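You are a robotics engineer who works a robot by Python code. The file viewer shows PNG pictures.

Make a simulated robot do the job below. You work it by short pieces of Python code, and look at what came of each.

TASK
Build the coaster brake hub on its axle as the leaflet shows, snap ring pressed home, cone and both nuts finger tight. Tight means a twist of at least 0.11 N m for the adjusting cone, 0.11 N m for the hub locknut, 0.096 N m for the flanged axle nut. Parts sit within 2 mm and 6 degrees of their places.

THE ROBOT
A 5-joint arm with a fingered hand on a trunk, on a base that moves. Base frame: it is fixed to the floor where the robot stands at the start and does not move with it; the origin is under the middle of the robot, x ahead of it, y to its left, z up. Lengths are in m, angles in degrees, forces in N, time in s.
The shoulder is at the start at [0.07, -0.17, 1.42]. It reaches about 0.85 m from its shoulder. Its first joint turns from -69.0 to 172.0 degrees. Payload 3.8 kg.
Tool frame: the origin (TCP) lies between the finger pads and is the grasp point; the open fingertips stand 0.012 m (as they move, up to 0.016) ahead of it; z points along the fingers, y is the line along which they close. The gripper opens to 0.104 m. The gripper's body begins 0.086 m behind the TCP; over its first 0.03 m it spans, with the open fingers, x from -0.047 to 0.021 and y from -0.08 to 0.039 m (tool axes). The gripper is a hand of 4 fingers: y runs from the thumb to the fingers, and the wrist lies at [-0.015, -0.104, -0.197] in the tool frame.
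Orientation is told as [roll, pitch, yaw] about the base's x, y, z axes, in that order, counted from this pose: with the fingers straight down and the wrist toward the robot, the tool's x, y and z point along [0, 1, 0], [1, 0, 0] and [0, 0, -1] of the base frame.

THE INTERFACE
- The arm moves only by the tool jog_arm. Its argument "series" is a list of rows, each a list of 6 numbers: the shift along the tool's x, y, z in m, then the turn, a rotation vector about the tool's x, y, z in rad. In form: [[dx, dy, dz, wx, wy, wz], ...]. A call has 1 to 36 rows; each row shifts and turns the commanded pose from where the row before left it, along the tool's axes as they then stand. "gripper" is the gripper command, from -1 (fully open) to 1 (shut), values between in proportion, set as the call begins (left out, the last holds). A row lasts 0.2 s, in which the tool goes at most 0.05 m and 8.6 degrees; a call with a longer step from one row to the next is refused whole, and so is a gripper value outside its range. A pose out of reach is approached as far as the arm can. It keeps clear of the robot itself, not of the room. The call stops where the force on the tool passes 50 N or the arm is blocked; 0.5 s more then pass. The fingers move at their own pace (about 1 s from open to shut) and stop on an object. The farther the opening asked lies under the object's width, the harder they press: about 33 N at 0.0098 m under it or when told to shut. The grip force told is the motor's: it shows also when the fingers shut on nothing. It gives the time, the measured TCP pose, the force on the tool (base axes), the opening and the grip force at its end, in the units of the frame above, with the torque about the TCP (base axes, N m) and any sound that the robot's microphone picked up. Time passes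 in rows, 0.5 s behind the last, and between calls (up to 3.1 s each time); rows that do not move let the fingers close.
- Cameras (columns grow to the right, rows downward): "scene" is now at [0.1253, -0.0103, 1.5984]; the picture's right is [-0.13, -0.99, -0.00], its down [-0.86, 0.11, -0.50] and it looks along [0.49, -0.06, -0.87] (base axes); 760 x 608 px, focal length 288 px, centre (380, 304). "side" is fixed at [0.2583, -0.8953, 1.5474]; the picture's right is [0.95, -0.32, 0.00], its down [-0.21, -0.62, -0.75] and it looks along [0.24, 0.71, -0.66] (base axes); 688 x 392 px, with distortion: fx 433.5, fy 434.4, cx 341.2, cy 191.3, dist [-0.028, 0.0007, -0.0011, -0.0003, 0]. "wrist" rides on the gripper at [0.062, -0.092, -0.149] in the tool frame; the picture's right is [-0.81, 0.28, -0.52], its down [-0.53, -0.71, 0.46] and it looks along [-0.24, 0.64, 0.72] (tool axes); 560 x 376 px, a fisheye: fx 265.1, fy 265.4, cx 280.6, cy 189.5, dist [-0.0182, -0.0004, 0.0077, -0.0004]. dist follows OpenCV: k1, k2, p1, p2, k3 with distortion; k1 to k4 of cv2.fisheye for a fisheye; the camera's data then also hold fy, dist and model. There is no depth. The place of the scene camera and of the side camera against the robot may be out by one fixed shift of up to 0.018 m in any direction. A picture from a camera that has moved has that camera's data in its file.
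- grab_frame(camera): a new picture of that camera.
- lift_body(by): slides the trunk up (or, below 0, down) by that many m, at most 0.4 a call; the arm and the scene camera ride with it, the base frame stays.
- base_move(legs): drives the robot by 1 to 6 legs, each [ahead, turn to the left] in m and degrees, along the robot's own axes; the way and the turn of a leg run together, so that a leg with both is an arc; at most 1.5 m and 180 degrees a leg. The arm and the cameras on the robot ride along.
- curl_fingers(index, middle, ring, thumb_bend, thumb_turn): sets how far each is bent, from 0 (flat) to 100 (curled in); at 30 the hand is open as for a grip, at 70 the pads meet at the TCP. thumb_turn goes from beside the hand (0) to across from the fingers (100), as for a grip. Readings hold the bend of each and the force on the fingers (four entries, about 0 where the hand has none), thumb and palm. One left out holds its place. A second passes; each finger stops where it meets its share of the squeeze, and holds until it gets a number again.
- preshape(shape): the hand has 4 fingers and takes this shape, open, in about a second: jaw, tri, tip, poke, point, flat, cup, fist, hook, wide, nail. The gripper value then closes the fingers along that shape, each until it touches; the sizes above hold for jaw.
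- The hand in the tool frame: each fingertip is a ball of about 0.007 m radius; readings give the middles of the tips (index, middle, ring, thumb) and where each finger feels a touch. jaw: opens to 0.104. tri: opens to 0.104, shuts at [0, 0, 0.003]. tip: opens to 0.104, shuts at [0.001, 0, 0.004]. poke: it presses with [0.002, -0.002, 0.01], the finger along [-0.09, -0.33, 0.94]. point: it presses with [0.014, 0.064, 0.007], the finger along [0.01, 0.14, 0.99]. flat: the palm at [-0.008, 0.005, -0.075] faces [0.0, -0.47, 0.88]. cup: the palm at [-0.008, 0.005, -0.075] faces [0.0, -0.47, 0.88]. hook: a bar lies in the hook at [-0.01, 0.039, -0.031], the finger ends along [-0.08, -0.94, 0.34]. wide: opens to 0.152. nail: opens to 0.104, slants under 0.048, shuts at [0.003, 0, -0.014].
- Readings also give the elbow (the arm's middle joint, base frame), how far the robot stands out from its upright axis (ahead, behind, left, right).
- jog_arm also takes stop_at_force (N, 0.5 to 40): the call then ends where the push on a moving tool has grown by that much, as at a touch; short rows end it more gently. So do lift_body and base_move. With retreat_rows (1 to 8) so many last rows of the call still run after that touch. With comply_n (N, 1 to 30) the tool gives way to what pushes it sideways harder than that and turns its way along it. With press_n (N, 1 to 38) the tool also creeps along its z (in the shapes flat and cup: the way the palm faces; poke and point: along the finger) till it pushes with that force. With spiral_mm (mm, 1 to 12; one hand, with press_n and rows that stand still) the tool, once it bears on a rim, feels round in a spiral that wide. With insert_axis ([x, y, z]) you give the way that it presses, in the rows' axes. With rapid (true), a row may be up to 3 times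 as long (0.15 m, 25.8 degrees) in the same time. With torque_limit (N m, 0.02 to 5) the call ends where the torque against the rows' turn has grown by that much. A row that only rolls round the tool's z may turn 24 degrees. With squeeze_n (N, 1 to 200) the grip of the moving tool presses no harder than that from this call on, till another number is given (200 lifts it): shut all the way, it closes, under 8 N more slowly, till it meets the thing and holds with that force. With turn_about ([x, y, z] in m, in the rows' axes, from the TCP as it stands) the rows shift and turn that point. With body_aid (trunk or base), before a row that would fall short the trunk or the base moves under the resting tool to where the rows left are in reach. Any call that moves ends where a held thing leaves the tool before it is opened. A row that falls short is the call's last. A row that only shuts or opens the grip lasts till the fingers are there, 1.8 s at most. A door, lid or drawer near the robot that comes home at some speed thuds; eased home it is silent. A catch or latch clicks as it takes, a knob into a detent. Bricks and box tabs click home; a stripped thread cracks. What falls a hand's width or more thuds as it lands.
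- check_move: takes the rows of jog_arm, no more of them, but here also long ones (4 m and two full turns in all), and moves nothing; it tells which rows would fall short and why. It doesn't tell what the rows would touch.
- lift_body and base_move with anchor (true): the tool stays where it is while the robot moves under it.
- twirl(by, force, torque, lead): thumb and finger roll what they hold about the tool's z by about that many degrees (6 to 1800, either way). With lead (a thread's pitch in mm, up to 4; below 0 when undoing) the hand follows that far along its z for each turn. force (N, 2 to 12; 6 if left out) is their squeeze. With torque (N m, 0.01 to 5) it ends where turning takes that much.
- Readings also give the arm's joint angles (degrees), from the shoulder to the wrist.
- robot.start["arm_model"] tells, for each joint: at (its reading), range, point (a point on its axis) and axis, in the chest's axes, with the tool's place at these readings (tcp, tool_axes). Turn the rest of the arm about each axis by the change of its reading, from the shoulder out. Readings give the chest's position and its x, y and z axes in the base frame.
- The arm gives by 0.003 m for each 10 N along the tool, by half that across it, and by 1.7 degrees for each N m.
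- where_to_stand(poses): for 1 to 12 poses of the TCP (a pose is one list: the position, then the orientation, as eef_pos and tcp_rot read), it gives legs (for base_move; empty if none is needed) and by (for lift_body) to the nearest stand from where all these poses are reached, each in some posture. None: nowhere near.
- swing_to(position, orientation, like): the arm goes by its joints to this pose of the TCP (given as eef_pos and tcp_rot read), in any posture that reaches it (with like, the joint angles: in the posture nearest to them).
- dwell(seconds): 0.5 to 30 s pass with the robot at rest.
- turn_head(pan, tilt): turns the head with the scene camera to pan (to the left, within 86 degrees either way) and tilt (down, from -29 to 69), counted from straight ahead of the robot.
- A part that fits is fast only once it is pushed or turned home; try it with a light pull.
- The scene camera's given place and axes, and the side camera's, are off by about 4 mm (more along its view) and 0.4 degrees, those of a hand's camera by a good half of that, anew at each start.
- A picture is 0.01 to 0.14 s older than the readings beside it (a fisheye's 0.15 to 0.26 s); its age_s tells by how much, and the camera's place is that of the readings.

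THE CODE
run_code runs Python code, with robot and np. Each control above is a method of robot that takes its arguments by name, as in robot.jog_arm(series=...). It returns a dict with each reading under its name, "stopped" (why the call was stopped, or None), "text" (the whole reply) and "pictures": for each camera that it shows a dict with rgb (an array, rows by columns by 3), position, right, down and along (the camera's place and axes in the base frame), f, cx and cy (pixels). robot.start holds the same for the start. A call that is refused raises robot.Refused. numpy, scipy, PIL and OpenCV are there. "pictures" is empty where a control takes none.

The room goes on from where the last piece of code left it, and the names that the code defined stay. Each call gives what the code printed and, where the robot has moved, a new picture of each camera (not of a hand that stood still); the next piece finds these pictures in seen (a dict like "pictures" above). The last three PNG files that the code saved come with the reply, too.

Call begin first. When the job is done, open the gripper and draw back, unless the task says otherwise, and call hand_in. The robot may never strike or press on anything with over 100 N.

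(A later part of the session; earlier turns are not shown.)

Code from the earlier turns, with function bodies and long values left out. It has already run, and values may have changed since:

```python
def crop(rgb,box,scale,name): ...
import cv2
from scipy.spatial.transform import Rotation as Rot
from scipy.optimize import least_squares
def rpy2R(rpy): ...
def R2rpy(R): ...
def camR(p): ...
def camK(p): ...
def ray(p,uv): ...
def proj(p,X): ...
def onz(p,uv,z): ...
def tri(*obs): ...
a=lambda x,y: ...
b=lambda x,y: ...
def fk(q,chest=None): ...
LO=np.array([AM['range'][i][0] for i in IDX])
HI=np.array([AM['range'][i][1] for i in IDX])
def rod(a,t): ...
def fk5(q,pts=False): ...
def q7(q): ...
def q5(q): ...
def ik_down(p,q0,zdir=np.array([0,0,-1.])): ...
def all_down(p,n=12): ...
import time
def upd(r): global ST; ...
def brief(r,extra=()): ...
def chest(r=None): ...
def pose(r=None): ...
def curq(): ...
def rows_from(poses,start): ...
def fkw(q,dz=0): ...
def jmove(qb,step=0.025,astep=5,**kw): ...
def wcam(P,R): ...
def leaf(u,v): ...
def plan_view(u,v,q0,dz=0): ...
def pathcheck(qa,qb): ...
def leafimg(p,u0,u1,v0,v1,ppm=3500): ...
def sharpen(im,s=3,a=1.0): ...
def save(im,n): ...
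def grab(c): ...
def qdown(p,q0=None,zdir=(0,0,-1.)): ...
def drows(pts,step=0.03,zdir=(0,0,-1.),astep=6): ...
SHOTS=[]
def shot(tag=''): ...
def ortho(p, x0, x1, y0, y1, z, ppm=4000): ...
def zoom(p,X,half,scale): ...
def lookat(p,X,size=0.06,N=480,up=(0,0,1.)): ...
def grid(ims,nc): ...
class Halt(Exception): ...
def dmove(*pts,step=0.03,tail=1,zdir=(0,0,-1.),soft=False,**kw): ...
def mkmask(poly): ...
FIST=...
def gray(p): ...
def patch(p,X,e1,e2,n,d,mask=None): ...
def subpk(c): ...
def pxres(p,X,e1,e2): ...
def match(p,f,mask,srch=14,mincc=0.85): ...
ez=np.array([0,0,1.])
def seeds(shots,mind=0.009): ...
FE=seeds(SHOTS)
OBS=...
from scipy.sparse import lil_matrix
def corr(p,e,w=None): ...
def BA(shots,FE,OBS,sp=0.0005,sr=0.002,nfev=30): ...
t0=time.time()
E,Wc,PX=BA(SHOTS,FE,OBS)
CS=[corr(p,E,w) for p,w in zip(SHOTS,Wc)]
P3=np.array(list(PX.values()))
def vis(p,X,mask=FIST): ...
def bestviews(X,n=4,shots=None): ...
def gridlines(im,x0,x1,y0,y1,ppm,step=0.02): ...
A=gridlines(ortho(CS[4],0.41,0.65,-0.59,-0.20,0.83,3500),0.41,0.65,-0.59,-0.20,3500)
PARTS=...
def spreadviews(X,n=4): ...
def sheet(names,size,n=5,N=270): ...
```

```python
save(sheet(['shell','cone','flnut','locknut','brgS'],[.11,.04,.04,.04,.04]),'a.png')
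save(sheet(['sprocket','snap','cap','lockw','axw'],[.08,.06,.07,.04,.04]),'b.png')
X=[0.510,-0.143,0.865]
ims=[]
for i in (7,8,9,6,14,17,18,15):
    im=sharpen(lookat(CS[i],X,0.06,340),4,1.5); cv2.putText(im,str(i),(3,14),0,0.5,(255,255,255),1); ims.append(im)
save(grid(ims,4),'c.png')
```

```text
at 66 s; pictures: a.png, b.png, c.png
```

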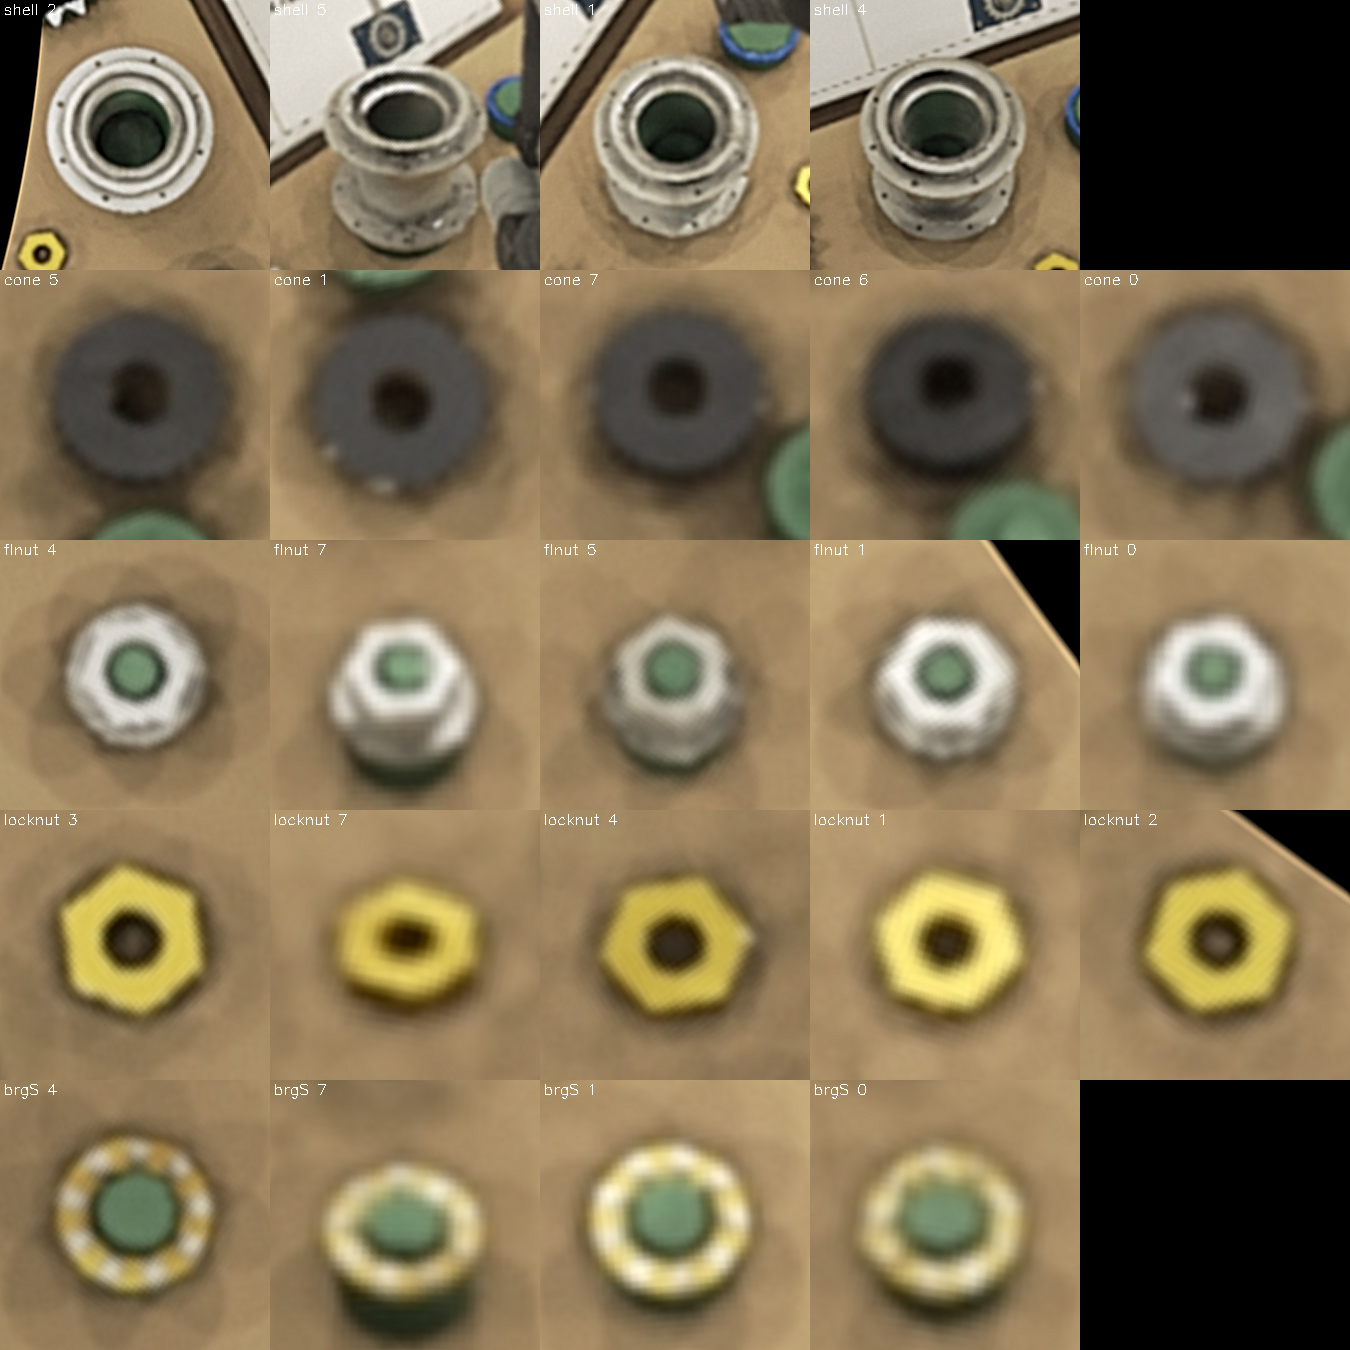

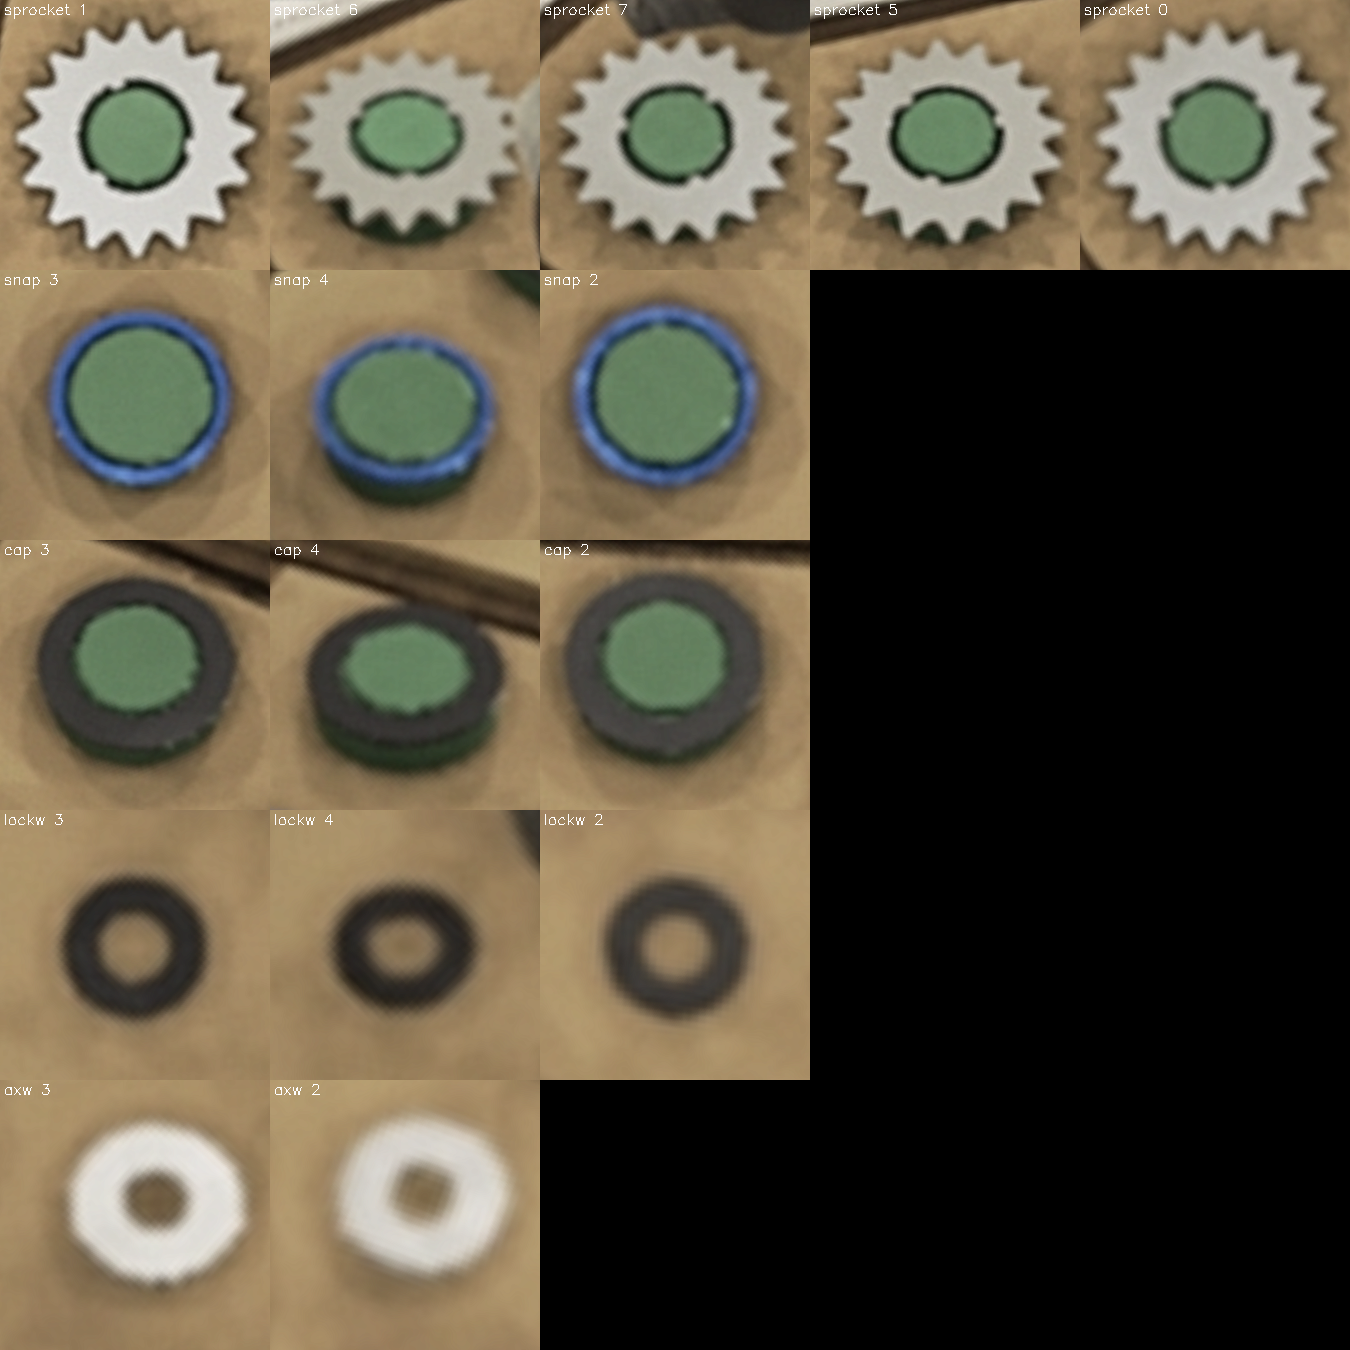

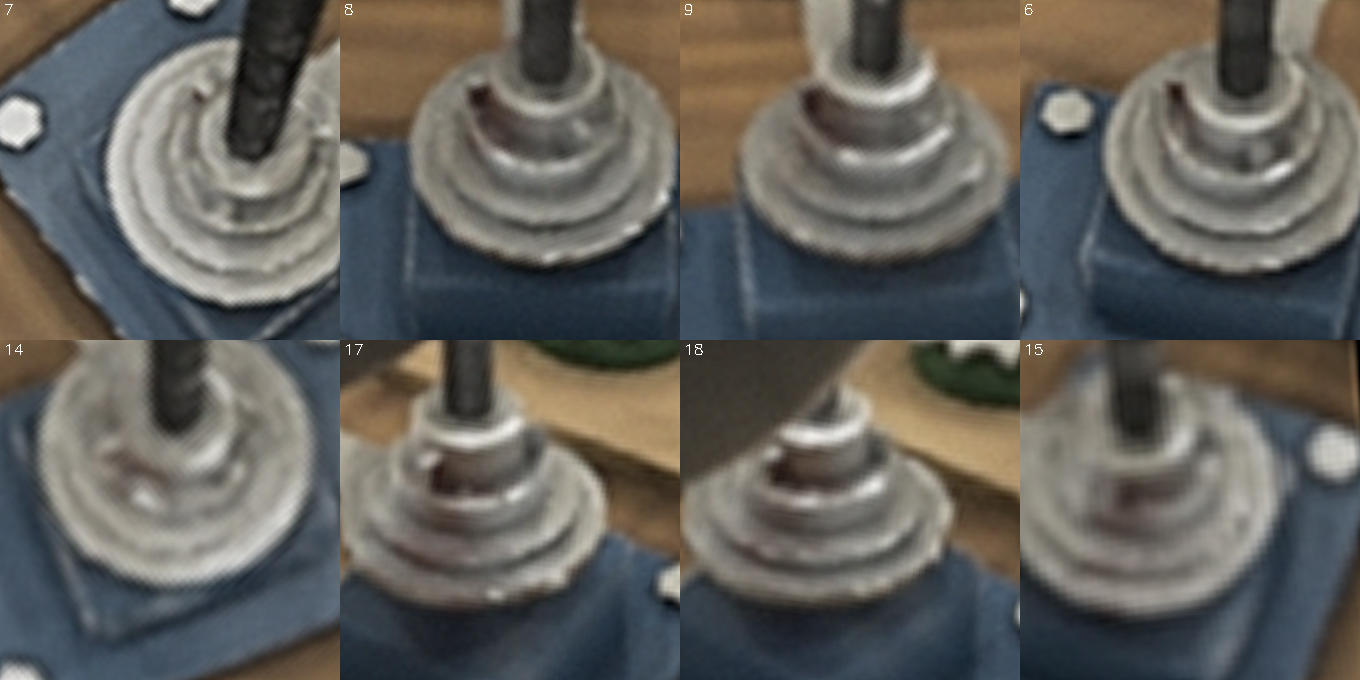

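```python
from scipy.ndimage import map_coordinates
def lab(p):
    if 'lin' not in p: p['lin']=np.asarray(p['rgb']).astype(np.float32)
    return p['lin']
def sample(p,uv):
    uv=uv.astype(np.float32); return cv2.remap(lab(p),uv[...,0],uv[...,1],cv2.INTER_CUBIC)
def circ(p,c,r,arc='all',n=48,ax=None):
    """points of a circle about axis ax; arc: all / near / far / (a0,a1) deg from the direction to the camera"""
    c=np.array(c,float); ax=ez if ax is None else ax
    d=p['position']-c; d=d-ax*(d@ax); d/=np.linalg.norm(d); e=np.cross(ax,d)
    rg={'all':(-180,180),'near':(-85,85),'far':(95,265)}.get(arc,arc) if isinstance(arc,str) else arc
    m=max(5,int(n*(rg[1]-rg[0])/360)); a=np.radians(rg[0]+(rg[1]-rg[0])*(np.arange(m)+.5)/m)[:,None]
    o=np.cos(a)*d+np.sin(a)*e
    return c+r*o,np.cross(ax,o),o
def cylsides(p,c,r,z0,z1,n=16):
    c=np.array([c[0],c[1],0.]); d=p['position']-c; d[2]=0; L=np.linalg.norm(d); d/=L; e=np.cross(ez,d); s_=r/L; X=[];O=[]
    for sg in(1,-1):
        o=s_*d+sg*np.sqrt(1-s_*s_)*e; X.append(c+r*o+np.linspace(z0,z1,n)[:,None]*ez); O.append(np.tile(o,(n,1)))
    return np.vstack(X),np.tile(ez,(2*n,1)),np.vstack(O)
def edges(p,X,T,O,rng_=2.5,chan=None,thr=6,mask=None):
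    uv=proj(p,X); t=proj(p,X+1e-4*T)-uv; t/=np.linalg.norm(t,axis=1)[:,None]+1e-12; nrm=np.c_[t[:,1],-t[:,0]]
    nrm*=np.sign(np.sum(nrm*(proj(p,X+1e-4*O)-uv),1))[:,None]
    ss=np.arange(-rng_-0.75,rng_+0.76,0.25); P=uv[:,None]+ss[None,:,None]*nrm[:,None]
    I=sum(sample(p,P+k*t[:,None]) for k in(-0.7,0,0.7))/3
    G=(I[:,4:]-I[:,:-4]); ss=ss[2:-2]
    G=np.linalg.norm(G,axis=2)/1.73 if chan is None else G@np.array(chan,float)
    Gw=G*np.exp(-0.5*(ss/(1.2*rng_))**2); k=np.argmax(Gw,1); ii=np.arange(len(k))
    for _ in range(3):
        k=np.clip(k,1,len(ss)-2); k=k+np.argmax(np.c_[G[ii,k-1],G[ii,k],G[ii,k+1]],1)-1
    ok=(k>1)&(k<len(ss)-2); k=np.clip(k,2,len(ss)-3)
    a_,b_,c_=G[ii,k-2],G[ii,k],G[ii,k+2]; off=ss[k]+0.5*np.clip(0.5*(a_-c_)/np.minimum(a_-2*b_+c_,-1e-6),-1,1)
    ok&=(b_>thr)&(uv[:,0]>3)&(uv[:,0]<p['rgb'].shape[1]-4)&(uv[:,1]>3)&(uv[:,1]<p['rgb'].shape[0]-4)
    if mask is not None: ok&=mask[np.clip(uv[:,1].astype(int),0,mask.shape[0]-1),np.clip(uv[:,0].astype(int),0,mask.shape[1]-1)]>0
    return uv+off[:,None]*nrm,nrm,ok
def efit(views,model,x0,sig=None,rngs=(4,2.5,1.5,1.5),thr=6,usemask=True,verbose=True):
    """model(p,x)-> list of ((X,T,O),chan)"""
    x=np.array(x0,float); x0=x.copy(); sig=np.full(len(x),0.01) if sig is None else np.array(sig,float)
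    for rg in rngs:
        M=[[edges(p,*c,rg,ch,thr,p.get('mask',FIST) if usemask else None) for c,ch in model(p,x)] for p in views]
        def f(y):
            out=[]
            for p,m in zip(views,M):
                for (c,ch),(e_,n_,ok) in zip(model(p,y),m): out.append((np.sum((proj(p,c[0])-e_)*n_,1)*ok)/0.3)
            out=np.concatenate(out); out=np.sign(out)*np.sqrt(np.log1p(out**2))
            return np.r_[out,(y-x0)/sig]
        r=least_squares(f,x,x_scale=sig,max_nfev=15); x=r.x
    n=sum(m[2].sum() for mm in M for m in mm); tot=sum(len(m[2]) for mm in M for m in mm); rr=r.fun[:-len(x)]; rr=np.abs(rr[rr!=0])
    sd=np.sqrt(np.diag(np.linalg.inv(r.jac.T@r.jac)))
    if verbose: print('  fit',np.round(x*1000,2),'sd',np.round(sd*1000,2),f'n {n}/{tot} med {np.median(rr)*0.3 if len(rr) else -1:.2f}px')
    return x
def overlay(p,X,size,curves,N=320,sh=True):
    X=np.array(X,float); im=lookat(p,X,size,N); im=sharpen(im,3) if sh else im
    d=X-p['position']; L=np.linalg.norm(d); d/=L; rr=np.cross(d,ez); rr/=np.linalg.norm(rr); dn=np.cross(d,rr)
    for C in curves:
        v=np.atleast_2d(C)-p['position']; v=v/(v@d)[:,None]*L
        for u_,v_ in zip(v@rr,v@dn): cv2.circle(im,(int(round((u_/size*N+(N-1)/2)*4)),int(round((v_/size*N+(N-1)/2)*4))),4,(255,0,255),-1,cv2.LINE_AA,2)
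    return im
def show(views,model,x,X,size,N=320): return [overlay(p,X,size,[c[0] for c,_ in model(p,x)],N) for p in views]
GRAY=np.array([1,1,1])/3
V=[CS[i] for i in (5,6,7,8,9,14,15,16,17)]
m=lambda p,x:[(cylsides(p,x[:2],x[2],0.895,0.96),GRAY)]
x=efit(V,m,[0.511,-0.145,0.0047],rngs=(8,5,2.5,1.5))
save(grid(show(V,m,x,[x[0],x[1],0.915],0.14,400),3),'a.png')
```

```text
fit [ 511.94 -144.8     3.78] sd [0.08 0.06 0.05] n 50/288 med 0.21px
at 66 s; pictures: a.png
```

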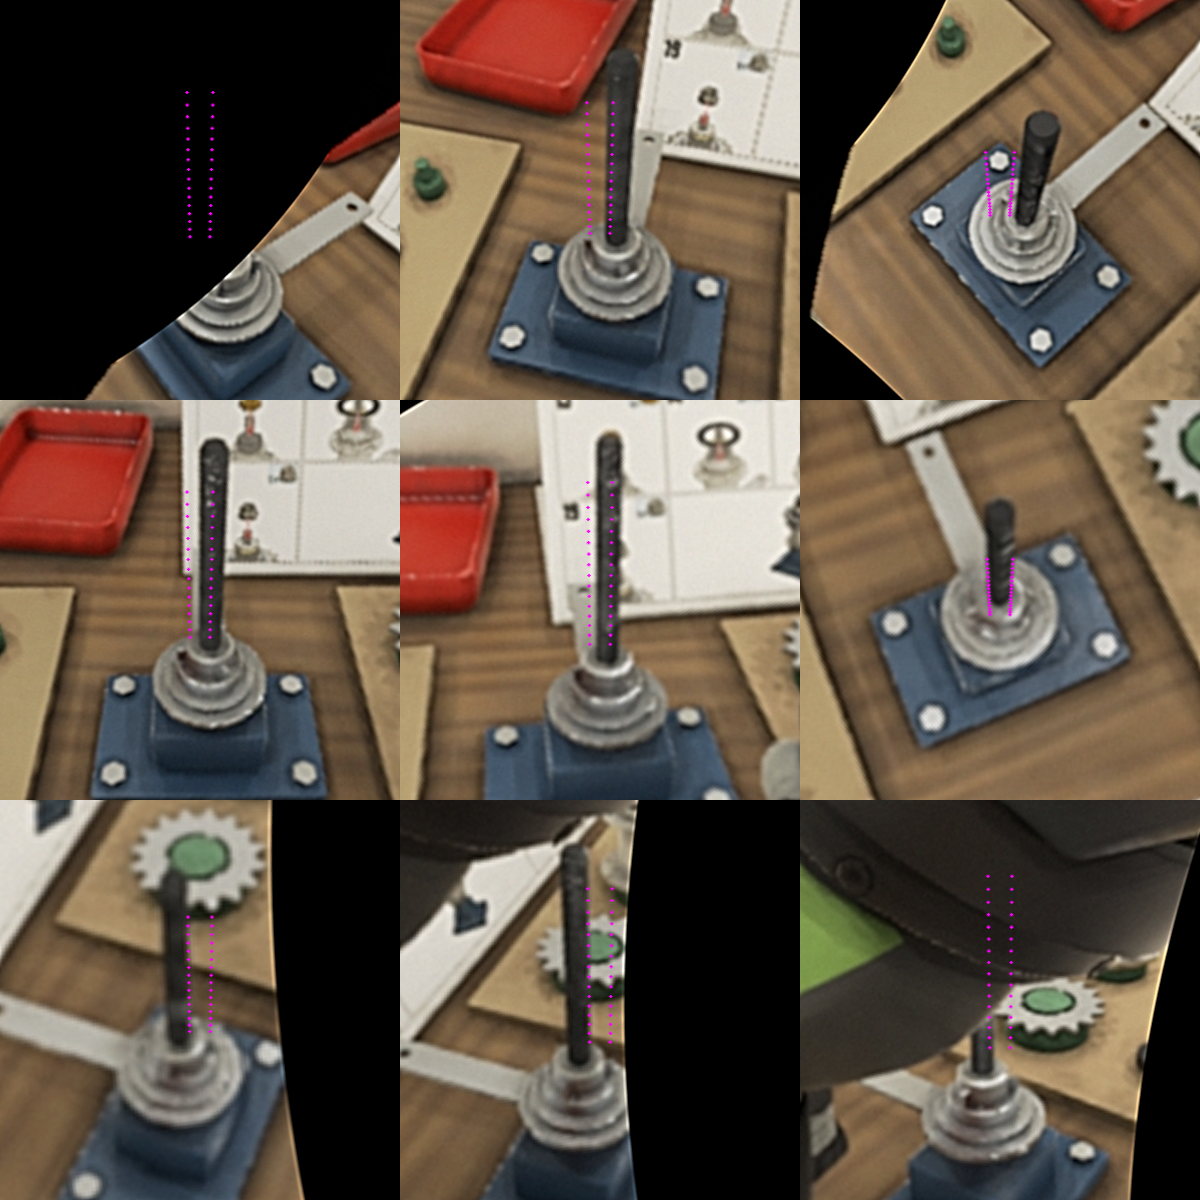

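```python
def unlook(p,X,size,N,u,v):
    X=np.array(X,float); d=X-p['position']; d/=np.linalg.norm(d); rr=np.cross(d,ez); rr/=np.linalg.norm(rr); dn=np.cross(d,rr)
    return proj(p,X+((u%N)-(N-1)/2)*size/N*rr+((v%N)-(N-1)/2)*size/N*dn)
Xc=[x[0],x[1],0.915]
print(tri(*[(CS[i],unlook(CS[i],Xc,0.14,400,u,v)) for i,u,v in [(6,623,60),(7,1042,124),(8,214,448),(9,610,440),(14,999,511),(16,573,853)]]))
print(tri(*[(CS[i],unlook(CS[i],Xc,0.14,400,u,v)) for i,u,v in [(6,617,238),(7,1025,215),(8,210,643),(9,606,656),(14,1001,596),(16,578,1058)]]))
V=[CS[i] for i in (6,7,8,9,14,15,16)]
m=lambda p,x:[(cylsides(p,x[:2],x[2],0.895,0.965),GRAY)]
x=efit(V,m,[0.520,-0.150,0.0047],rngs=(4,2.5,1.5))
save(grid(show(V,m,x,[x[0],x[1],0.915],0.14,350),4),'a.png')
```

```text
(array([ 0.5225, -0.1487,  0.9683]), [array([ 0.1, -0.7]), array([0.4, 0.1]), array([ 0.4, -0.4]), array([-1. ,  0.6]), array([-0. ,  0.2]), array([0.4, 0.1])])
(array([ 0.5226, -0.1488,  0.8788]), [array([-0.4, -0.6]), array([0.3, 0.3]), array([ 0.3, -0.2]), array([0.1, 0.7]), array([-0.4, -0.3]), array([0. , 0.1])])
  fit [ 522.53 -148.61    4.39] sd [0.04 0.02 0.02] n 206/224 med 0.14px
at 66 s; pictures: a.png
```

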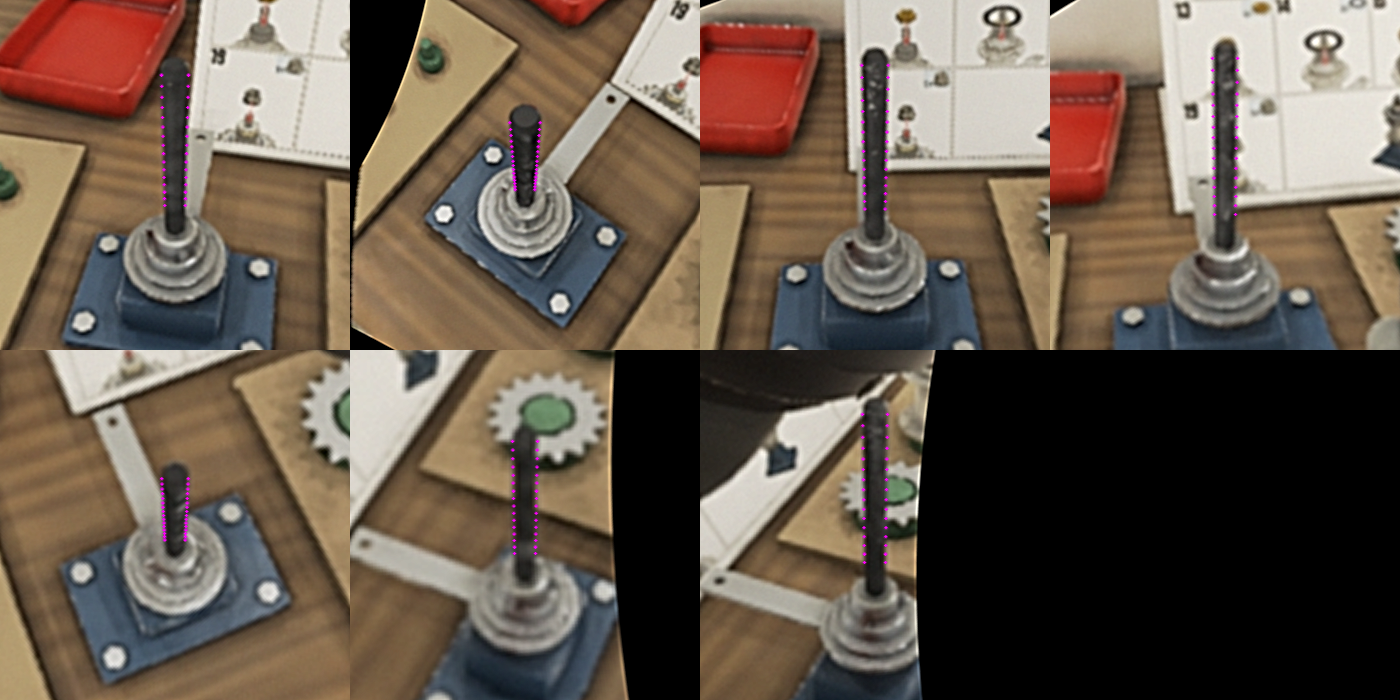

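```python
AX=np.array([0.52253,-0.14861])
def axp(z): return np.array([AX[0],AX[1],z])
V=[CS[i] for i in (6,7,8,9,14,16)]
m=lambda p,x:[(circ(p,axp(x[0]),0.0044,'far',32),GRAY)]
print('top',efit(V,m,[0.968]))
ims=[]
for i in (7,8,9,17,18,14):
    ims.append(overlay(CS[i],axp(0.868),0.06,[np.array([axp(z) for z in np.arange(0.85,0.8901,0.005)])],460))
save(grid(ims,3),'a.png')
for nm,r0,z0,arc in [('flange',0.0235,0.856,(-100,100)),('race',0.0185,0.861,(-70,70)),('ledge',0.0137,0.868,(-70,70)),('boss',0.0105,0.879,(-70,70))]:
    m=lambda p,x:[(circ(p,axp(x[1]),x[0],arc),-GRAY)]
    print(nm); efit([CS[i] for i in (6,7,8,9,14,16,17,18)],m,[r0,z0],rngs=(2,1.5,1.2),thr=3)
```

```text
fit [967.34] sd [0.08] n 51/90 med 0.16px
top [0.9673]
flange
  fit [ 25.08 855.26] sd [0.04 0.09] n 194/208 med 0.17px
race
  fit [ 19.55 859.33] sd [0.06 0.12] n 137/144 med 0.18px
ledge
  fit [ 14.45 866.75] sd [0.06 0.11] n 126/144 med 0.15px
boss
  fit [ 10.14 877.54] sd [0.06 0.1 ] n 132/144 med 0.13px
at 66 s; pictures: a.png
```

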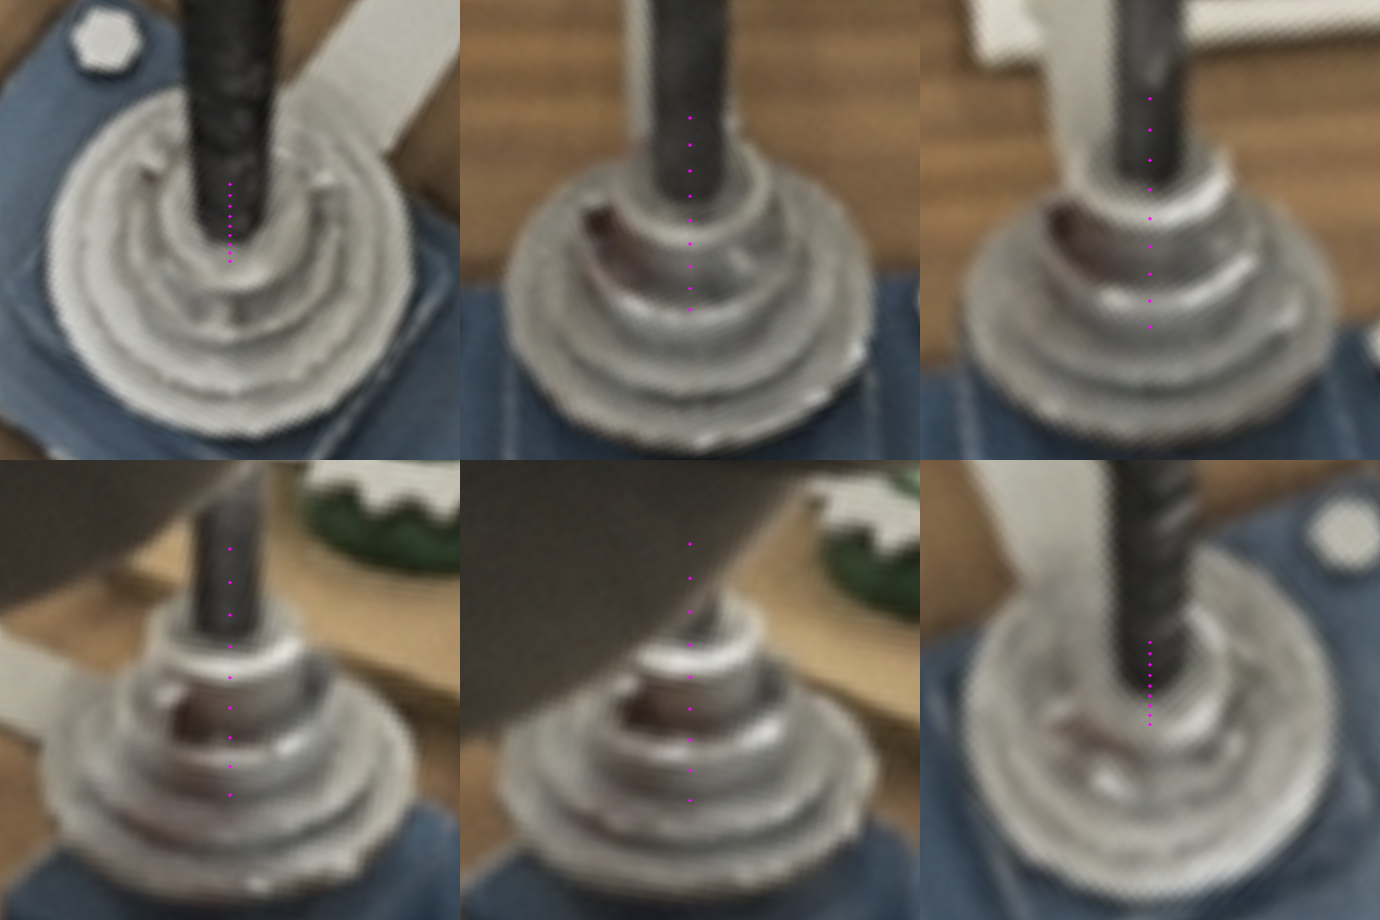

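```python
GREEN=np.array([0.8,-0.8,0.])   # gradient outward from green to red-ish
def views_for(X,maxd=0.36): 
    X=np.array(X); return [p for p in CS if vis(p,X) and np.linalg.norm(p['position']-X)<maxd]
FIT={}; ims=[]
def fitcirc(nm,X,r,chan,arc='all',rngs=(4,2.5,1.5),thr=4,size=None):
    V=views_for(X); m=lambda p,x:[(circ(p,x[:3],x[3],arc),chan)]
    print(nm,len(V),end=''); x=efit(V,m,list(X)+[r],rngs=rngs,thr=thr); FIT[nm]=x
    V.sort(key=lambda p:np.linalg.norm(p['position']-X))
    for p in (V[0],V[min(len(V)-1,3)]):
        im=show([p],m,x,x[:3],size or 3.6*r,220)[0]; cv2.putText(im,nm,(3,14),0,0.5,(255,255,255),1); ims.append(im)
    return x
fitcirc('brgA_peg',(0.556,0.252,0.830),0.013,-GRAY)
fitcirc('brgB_peg',(0.565,0.047,0.830),0.013,-GRAY)
fitcirc('spacer_peg',(0.557,0.182,0.829),0.0155,-GRAY)
fitcirc('spr_peg',(0.574,-0.280,0.830),0.015,-GRAY)
fitcirc('snap_peg',(0.580,-0.466,0.830),0.016,-GRAY)
fitcirc('cap_peg',(0.584,-0.543,0.830),0.016,-GRAY)
fitcirc('brgS_peg',(0.479,-0.384,0.830),0.006,GREEN)
fitcirc('fl_peg',(0.476,-0.327,0.835),0.004,GRAY)
fitcirc('brass',(0.504,0.178,0.811),0.009,np.array([0,0,1.]))
fitcirc('lockw',(0.524,-0.480,0.811),0.0105,GRAY)
fitcirc('axw',(0.526,-0.543,0.812),0.0125,np.array([0,0,-1.]))
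fitcirc('cone_hole',(0.499,-0.278,0.820),0.0043,np.array([0,0,1.]))
fitcirc('ln_hole',(0.520,-0.411,0.815),0.0043,GRAY)
fitcirc('drv_hole',(0.561,0.113,0.86),0.0047,GRAY)
fitcirc('clutch_in',(0.476,0.222,0.825),0.010,GRAY)
save(grid(ims,6),'a.png')
```

```text
brgA_peg 6  fit [558.05 257.24 826.14  12.55] sd [0.09 0.1  0.14 0.04] n 214/288 med 0.14px
brgB_peg 6  fit [567.42  48.14 827.02  12.2 ] sd [0.14 0.05 0.15 0.04] n 195/288 med 0.15px
spacer_peg 6  fit [560.39 184.79 821.08  18.19] sd [0.11 0.08 0.14 0.05] n 182/288 med 0.25px
spr_peg 5  fit [ 573.51 -280.33  830.45   13.88] sd [0.07 0.05 0.16 0.03] n 238/240 med 0.19px
snap_peg 3  fit [ 582.63 -469.05  824.82   15.6 ] sd [0.07 0.07 0.2  0.03] n 144/144 med 0.16px
cap_peg 3  fit [ 586.76 -548.78  823.87   15.88] sd [0.09 0.16 0.26 0.04] n 144/144 med 0.17px
brgS_peg 4  fit [ 478.98 -385.48  824.75    5.8 ] sd [0.05 0.11 0.22 0.04] n 192/192 med 0.20px
fl_peg 5  fit [ 476.17 -326.69  832.56    4.53] sd [0.03 0.04 0.12 0.02] n 240/240 med 0.09px
brass 8  fit [504.22 177.81 808.79   9.61] sd [0.06 0.05 0.1  0.02] n 384/384 med 0.20px
lockw 3  fit [ 524.04 -479.61  810.08   10.73] sd [0.04 0.07 0.2  0.03] n 144/144 med 0.08px
axw 2  fit [ 521.86 -540.77  813.67   12.44] sd [0.07 0.33 0.71 0.05] n 96/96 med 0.11px
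cone_hole 5  fit [ 498.84 -278.64  822.67    4.33] sd [0.04 0.05 0.15 0.03] n 240/240 med 0.14px
ln_hole 5  fit [ 519.6  -410.52  815.02    4.28] sd [0.03 0.04 0.12 0.02] n 240/240 med 0.12px
drv_hole 6  fit [558.44 113.62 860.99   5.2 ] sd [0.15 0.08 0.18 0.07] n 91/288 med 0.34px
clutch_in 8  fit [474.77 221.13 831.46   9.68] sd [0.08 0.1  0.17 0.05] n 212/384 med 0.38px
at 66 s; pictures: a.png
```

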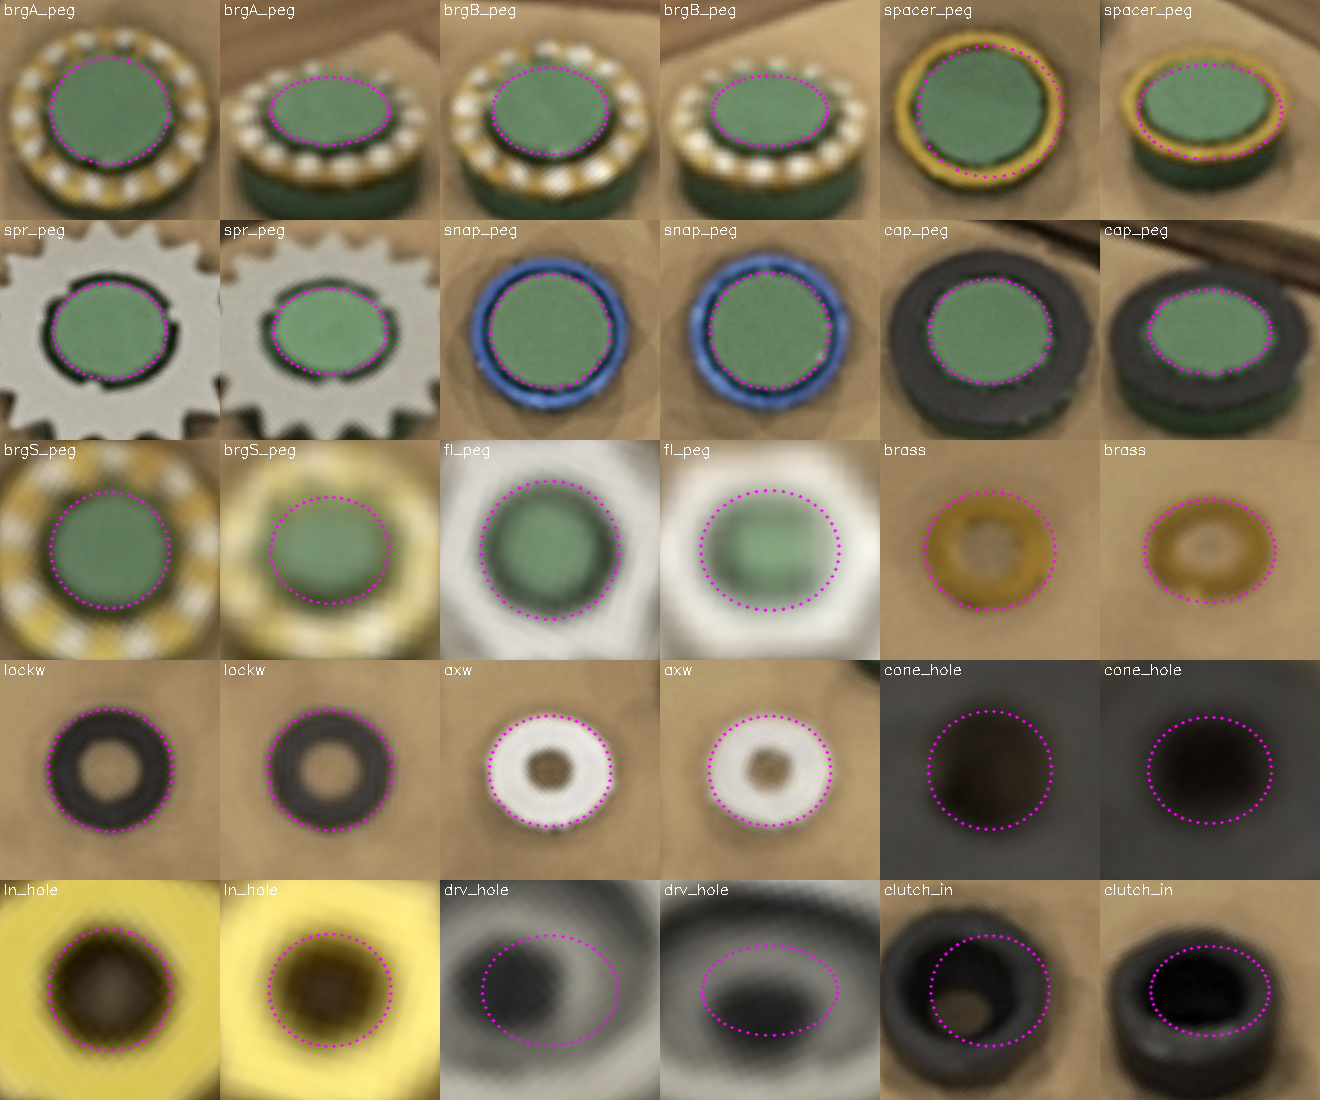

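```python
r=dmove((0.50,0.10,0.95)); 
def grip(g,n=1,**kw): return upd(robot.jog_arm(series=[[0]*6]*n,gripper=g,**kw))
HS={}
ims=[]
for sh in ('tip','nail','tri'):
    r=upd(robot.preshape(shape=sh))
    for g in (-1,-0.5,-0.2,0,0.2,0.4,0.6,0.8,1.0):
        r=grip(g,2,squeeze_n=8); HS[(sh,g)]=(r['opening'],np.array(r['fingertips']),r['bend'])
        print(sh,g,r['opening'],r['grip_force'],r['bend'],np.round(np.array(r['fingertips'])*1000,1).tolist())
        if g in(0,0.6): ims.append(grab('wrist')['rgb'][100:376,150:480])
save(cv2.resize(grid([ims[i] for i in (0,2,4,1,3,5)],3),None,fx=1.4,fy=1.4,interpolation=cv2.INTER_CUBIC),'a.png')
```

```text
tip -1 0.0977 0.1 [31.0, 93.0, 95.0, 35.0, 97.0] [[0.5, 57.8, 3.0], [-8.9, -4.2, -46.7], [-25.3, -7.5, -54.6], [0.0, -58.2, 0.8]]
tip -0.5 0.0777 0.1 [40.0, 93.0, 95.0, 40.0, 99.0] [[-0.8, 45.7, 4.2], [-8.9, -4.2, -46.7], [-24.4, -7.0, -55.8], [-0.3, -46.8, 3.3]]
tip -0.2 0.0622 0.0 [46.0, 93.0, 95.0, 46.0, 100.0] [[-0.4, 37.8, 4.3], [-8.9, -4.2, -46.7], [-25.1, -7.0, -55.2], [0.3, -38.8, 2.8]]
tip 0 0.051 0.1 [50.0, 93.0, 95.0, 50.0, 100.0] [[-0.4, 32.7, 3.8], [-8.9, -4.2, -46.7], [-25.1, -7.0, -55.2], [-0.2, -34.3, 3.4]]
tip 0.2 0.0419 0.1 [53.0, 93.0, 95.0, 53.0, 100.0] [[0.1, 29.3, 4.0], [-8.9, -4.2, -46.7], [-25.1, -7.0, -55.2], [-0.5, -29.4, 2.0]]
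tip 0.4 0.0309 0.0 [57.0, 93.0, 95.0, 58.0, 100.0] [[-0.6, 23.2, 4.6], [-8.9, -4.2, -46.7], [-25.1, -7.0, -55.2], [-0.1, -24.3, 3.4]]
tip 0.6 0.0226 0.0 [63.0, 93.0, 95.0, 61.0, 100.0] [[0.9, 16.6, 4.4], [-8.9, -4.2, -46.7], [-25.1, -7.0, -55.2], [0.2, -19.2, 2.4]]
tip 0.8 0.0121 0.0 [66.0, 93.0, 95.0, 66.0, 100.0] [[1.4, 12.2, 3.8], [-8.9, -4.2, -46.7], [-25.1, -7.0, -55.2], [-0.1, -13.2, 1.9]]
tip 1.0 0.0 7.6 [69.0, 96.0, 98.0, 70.0, 100.0] [[1.9, 4.7, 5.1], [-9.4, -4.4, -52.3], [-24.6, -6.6, -60.3], [0.1, -4.9, 3.2]]
nail -1 0.0976 0.0 [30.0, 93.0, 95.0, 35.0, 97.0] [[0.2, 57.7, 3.4], [-8.3, -4.4, -47.5], [-25.3, -6.9, -55.2], [0.4, -59.4, 0.6]]
nail -0.5 0.0721 0.0 [44.0, 94.0, 96.0, 43.0, 99.0] [[-0.8, 40.1, 4.9], [-9.1, -4.1, -48.8], [-25.3, -6.5, -57.0], [0.1, -41.2, 3.5]]
nail -0.2 0.0621 0.0 [49.0, 93.0, 95.0, 38.0, 100.0] [[-0.6, 38.7, -3.2], [-9.0, -3.8, -46.9], [-25.2, -6.5, -54.9], [-1.2, -39.6, -4.3]]
nail 0 0.0523 0.1 [57.0, 93.0, 95.0, 38.0, 100.0] [[-0.2, 32.6, -11.3], [-9.0, -3.8, -46.9], [-25.2, -6.5, -54.9], [0.8, -33.6, -12.2]]
nail 0.2 0.0411 0.1 [63.0, 93.0, 95.0, 42.0, 100.0] [[1.5, 27.7, -12.1], [-9.0, -3.8, -46.9], [-24.6, -6.8, -55.9], [0.7, -29.2, -14.8]]
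nail 0.4 0.0312 0.1 [70.0, 93.0, 95.0, 50.0, 100.0] [[1.7, 22.3, -14.2], [-9.0, -3.8, -46.9], [-24.8, -7.1, -55.0], [2.4, -22.6, -14.6]]
nail 0.6 0.0212 0.0 [73.0, 94.0, 96.0, 50.0, 100.0] [[3.0, 15.9, -13.7], [-9.0, -3.6, -48.2], [-24.8, -6.3, -56.1], [2.1, -18.8, -16.0]]
nail 0.8 0.012 0.1 [74.0, 93.0, 95.0, 50.0, 100.0] [[2.8, 13.3, -13.5], [-9.0, -3.8, -47.3], [-24.8, -6.3, -56.1], [1.3, -12.2, -15.7]]
nail 1.0 0.0002 7.7 [77.0, 96.0, 98.0, 50.0, 100.0] [[5.6, 2.8, -15.5], [-9.1, -4.5, -51.5], [-24.9, -6.8, -59.3], [3.6, -8.0, -15.6]]
tri -1 0.0994 0.0 [31.0, 30.0, 95.0, 32.0, 97.0] [[9.0, 58.3, 3.5], [-9.2, 59.5, 3.3], [-24.3, -7.5, -55.2], [-1.0, -60.4, 1.4]]
tri -0.5 0.0729 0.0 [42.0, 42.0, 96.0, 42.0, 99.0] [[9.4, 43.5, 3.3], [-9.3, 43.5, 4.3], [-25.6, -7.3, -56.4], [0.1, -42.6, 2.3]]
tri -0.2 0.0616 0.1 [46.0, 46.0, 95.0, 47.0, 99.0] [[8.4, 38.0, 4.2], [-8.9, 37.7, 3.6], [-24.7, -7.2, -54.5], [-0.6, -39.4, 2.7]]
tri 0 0.051 0.0 [50.0, 50.0, 95.0, 51.0, 100.0] [[9.4, 33.4, 4.9], [-9.3, 33.1, 3.8], [-25.7, -6.6, -56.0], [-0.4, -33.2, 3.1]]
tri 0.2 0.042 0.0 [54.0, 54.0, 95.0, 53.0, 100.0] [[9.2, 29.1, 4.2], [-8.5, 28.0, 3.5], [-24.6, -7.1, -55.4], [0.3, -29.1, 3.2]]
tri 0.4 0.0309 0.0 [58.0, 58.0, 95.0, 57.0, 100.0] [[8.9, 22.5, 4.4], [-8.8, 22.2, 4.2], [-24.6, -7.1, -55.4], [-0.3, -22.7, 3.6]]
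tri 0.6 0.021 0.0 [62.0, 62.0, 95.0, 62.0, 100.0] [[8.8, 16.6, 3.6], [-8.6, 17.8, 4.6], [-24.6, -7.1, -55.4], [0.0, -17.8, 3.1]]
tri 0.8 0.0108 0.0 [68.0, 67.0, 96.0, 66.0, 100.0] [[9.0, 10.8, 4.2], [-9.0, 10.7, 2.8], [-24.6, -7.4, -56.0], [0.4, -10.0, 1.8]]
tri 1.0 0.0 7.6 [70.0, 71.0, 97.0, 70.0, 100.0] [[7.6, 5.1, 4.1], [-8.5, 4.7, 2.7], [-24.8, -7.5, -58.6], [0.2, -2.2, 1.8]]
at 103 s; pictures: scene, wrist, side, a.png
```

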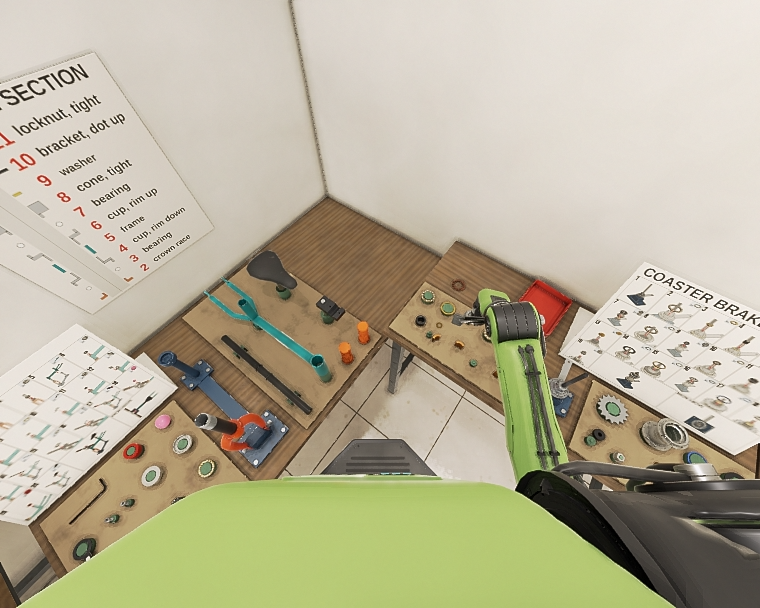

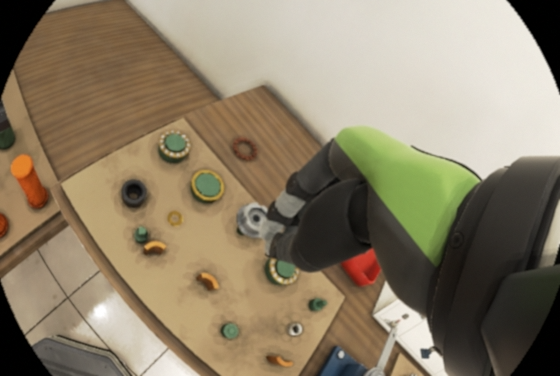

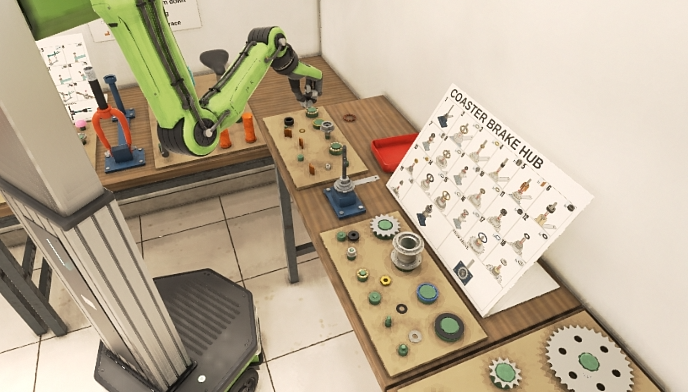

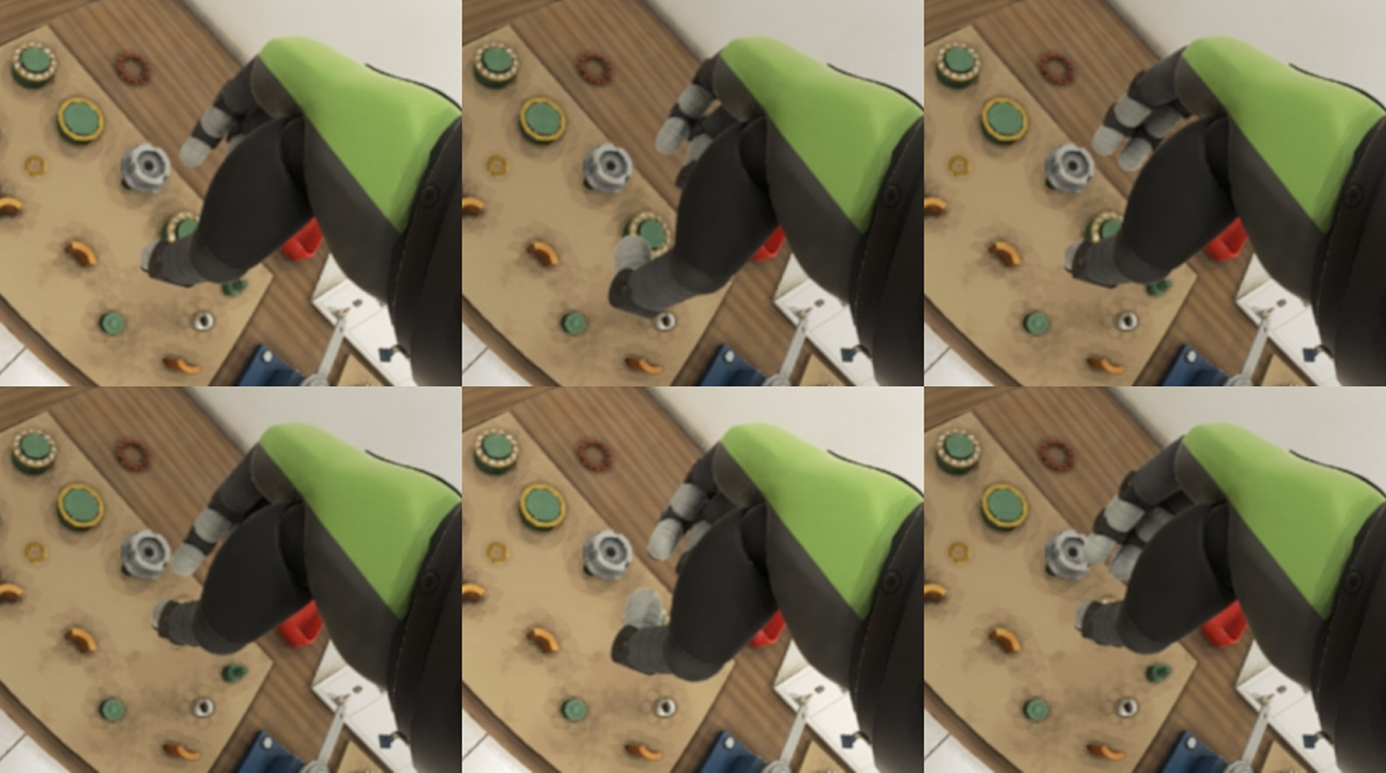

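```python
r=upd(robot.preshape(shape='tip')); r=grip(0.5,2)
r=dmove((0.48,0.16,1.05))
c,C=chest(); camp=c+C@np.array([0.125,0,0.2])
def f(q):
    P,R=fkw(q); M=P+R@np.array([0,0,-0.04]); d=camp-M; L=np.linalg.norm(d)
    return np.r_[(R[:,0]-d/L),(L-0.30)*5,max(0,1.25-P[2])*10,max(0,-(C.T@(P-c))[0]+0.38)*10,max(0,5-q[1])*0.1]
best=min([least_squares(f,np.array(q0,float),bounds=(LO+4,HI-4),x_scale=30) for q0 in ([40,10,110,-30,20],[30,20,120,0,0],[50,30,100,-60,-20])],key=lambda r:r.cost)
qv=best.x; print(qv,best.fun,fkw(qv)[0]); q_back=curq()
print(robot.check_move(series=rows_from([fkw(curq()+(qv-curq())*t) for t in np.linspace(0,1,21)[1:]],fkw(curq())))['text'])
```

```text
[ 49.193    5.     122.5167  19.4353  61.3811] [0. 0. 0. 0. 0. 0. 0.] [0.378  0.139  1.7011]
would fall short: row 17 (row 17: the arm can't take that pose from this posture; short by 0.01 m and 2.0 degrees; another posture of the arm reaches the last pose; with body_aid the robot looks for a place from which the rows are in reach)
fingertips at the last pose, as now bent (base frame): [[0.377, 0.125, 1.716], [0.398, 0.119, 1.664], [0.416, 0.119, 1.659], [0.378, 0.159, 1.693]]
at 107 s; pictures: scene, wrist, side
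```

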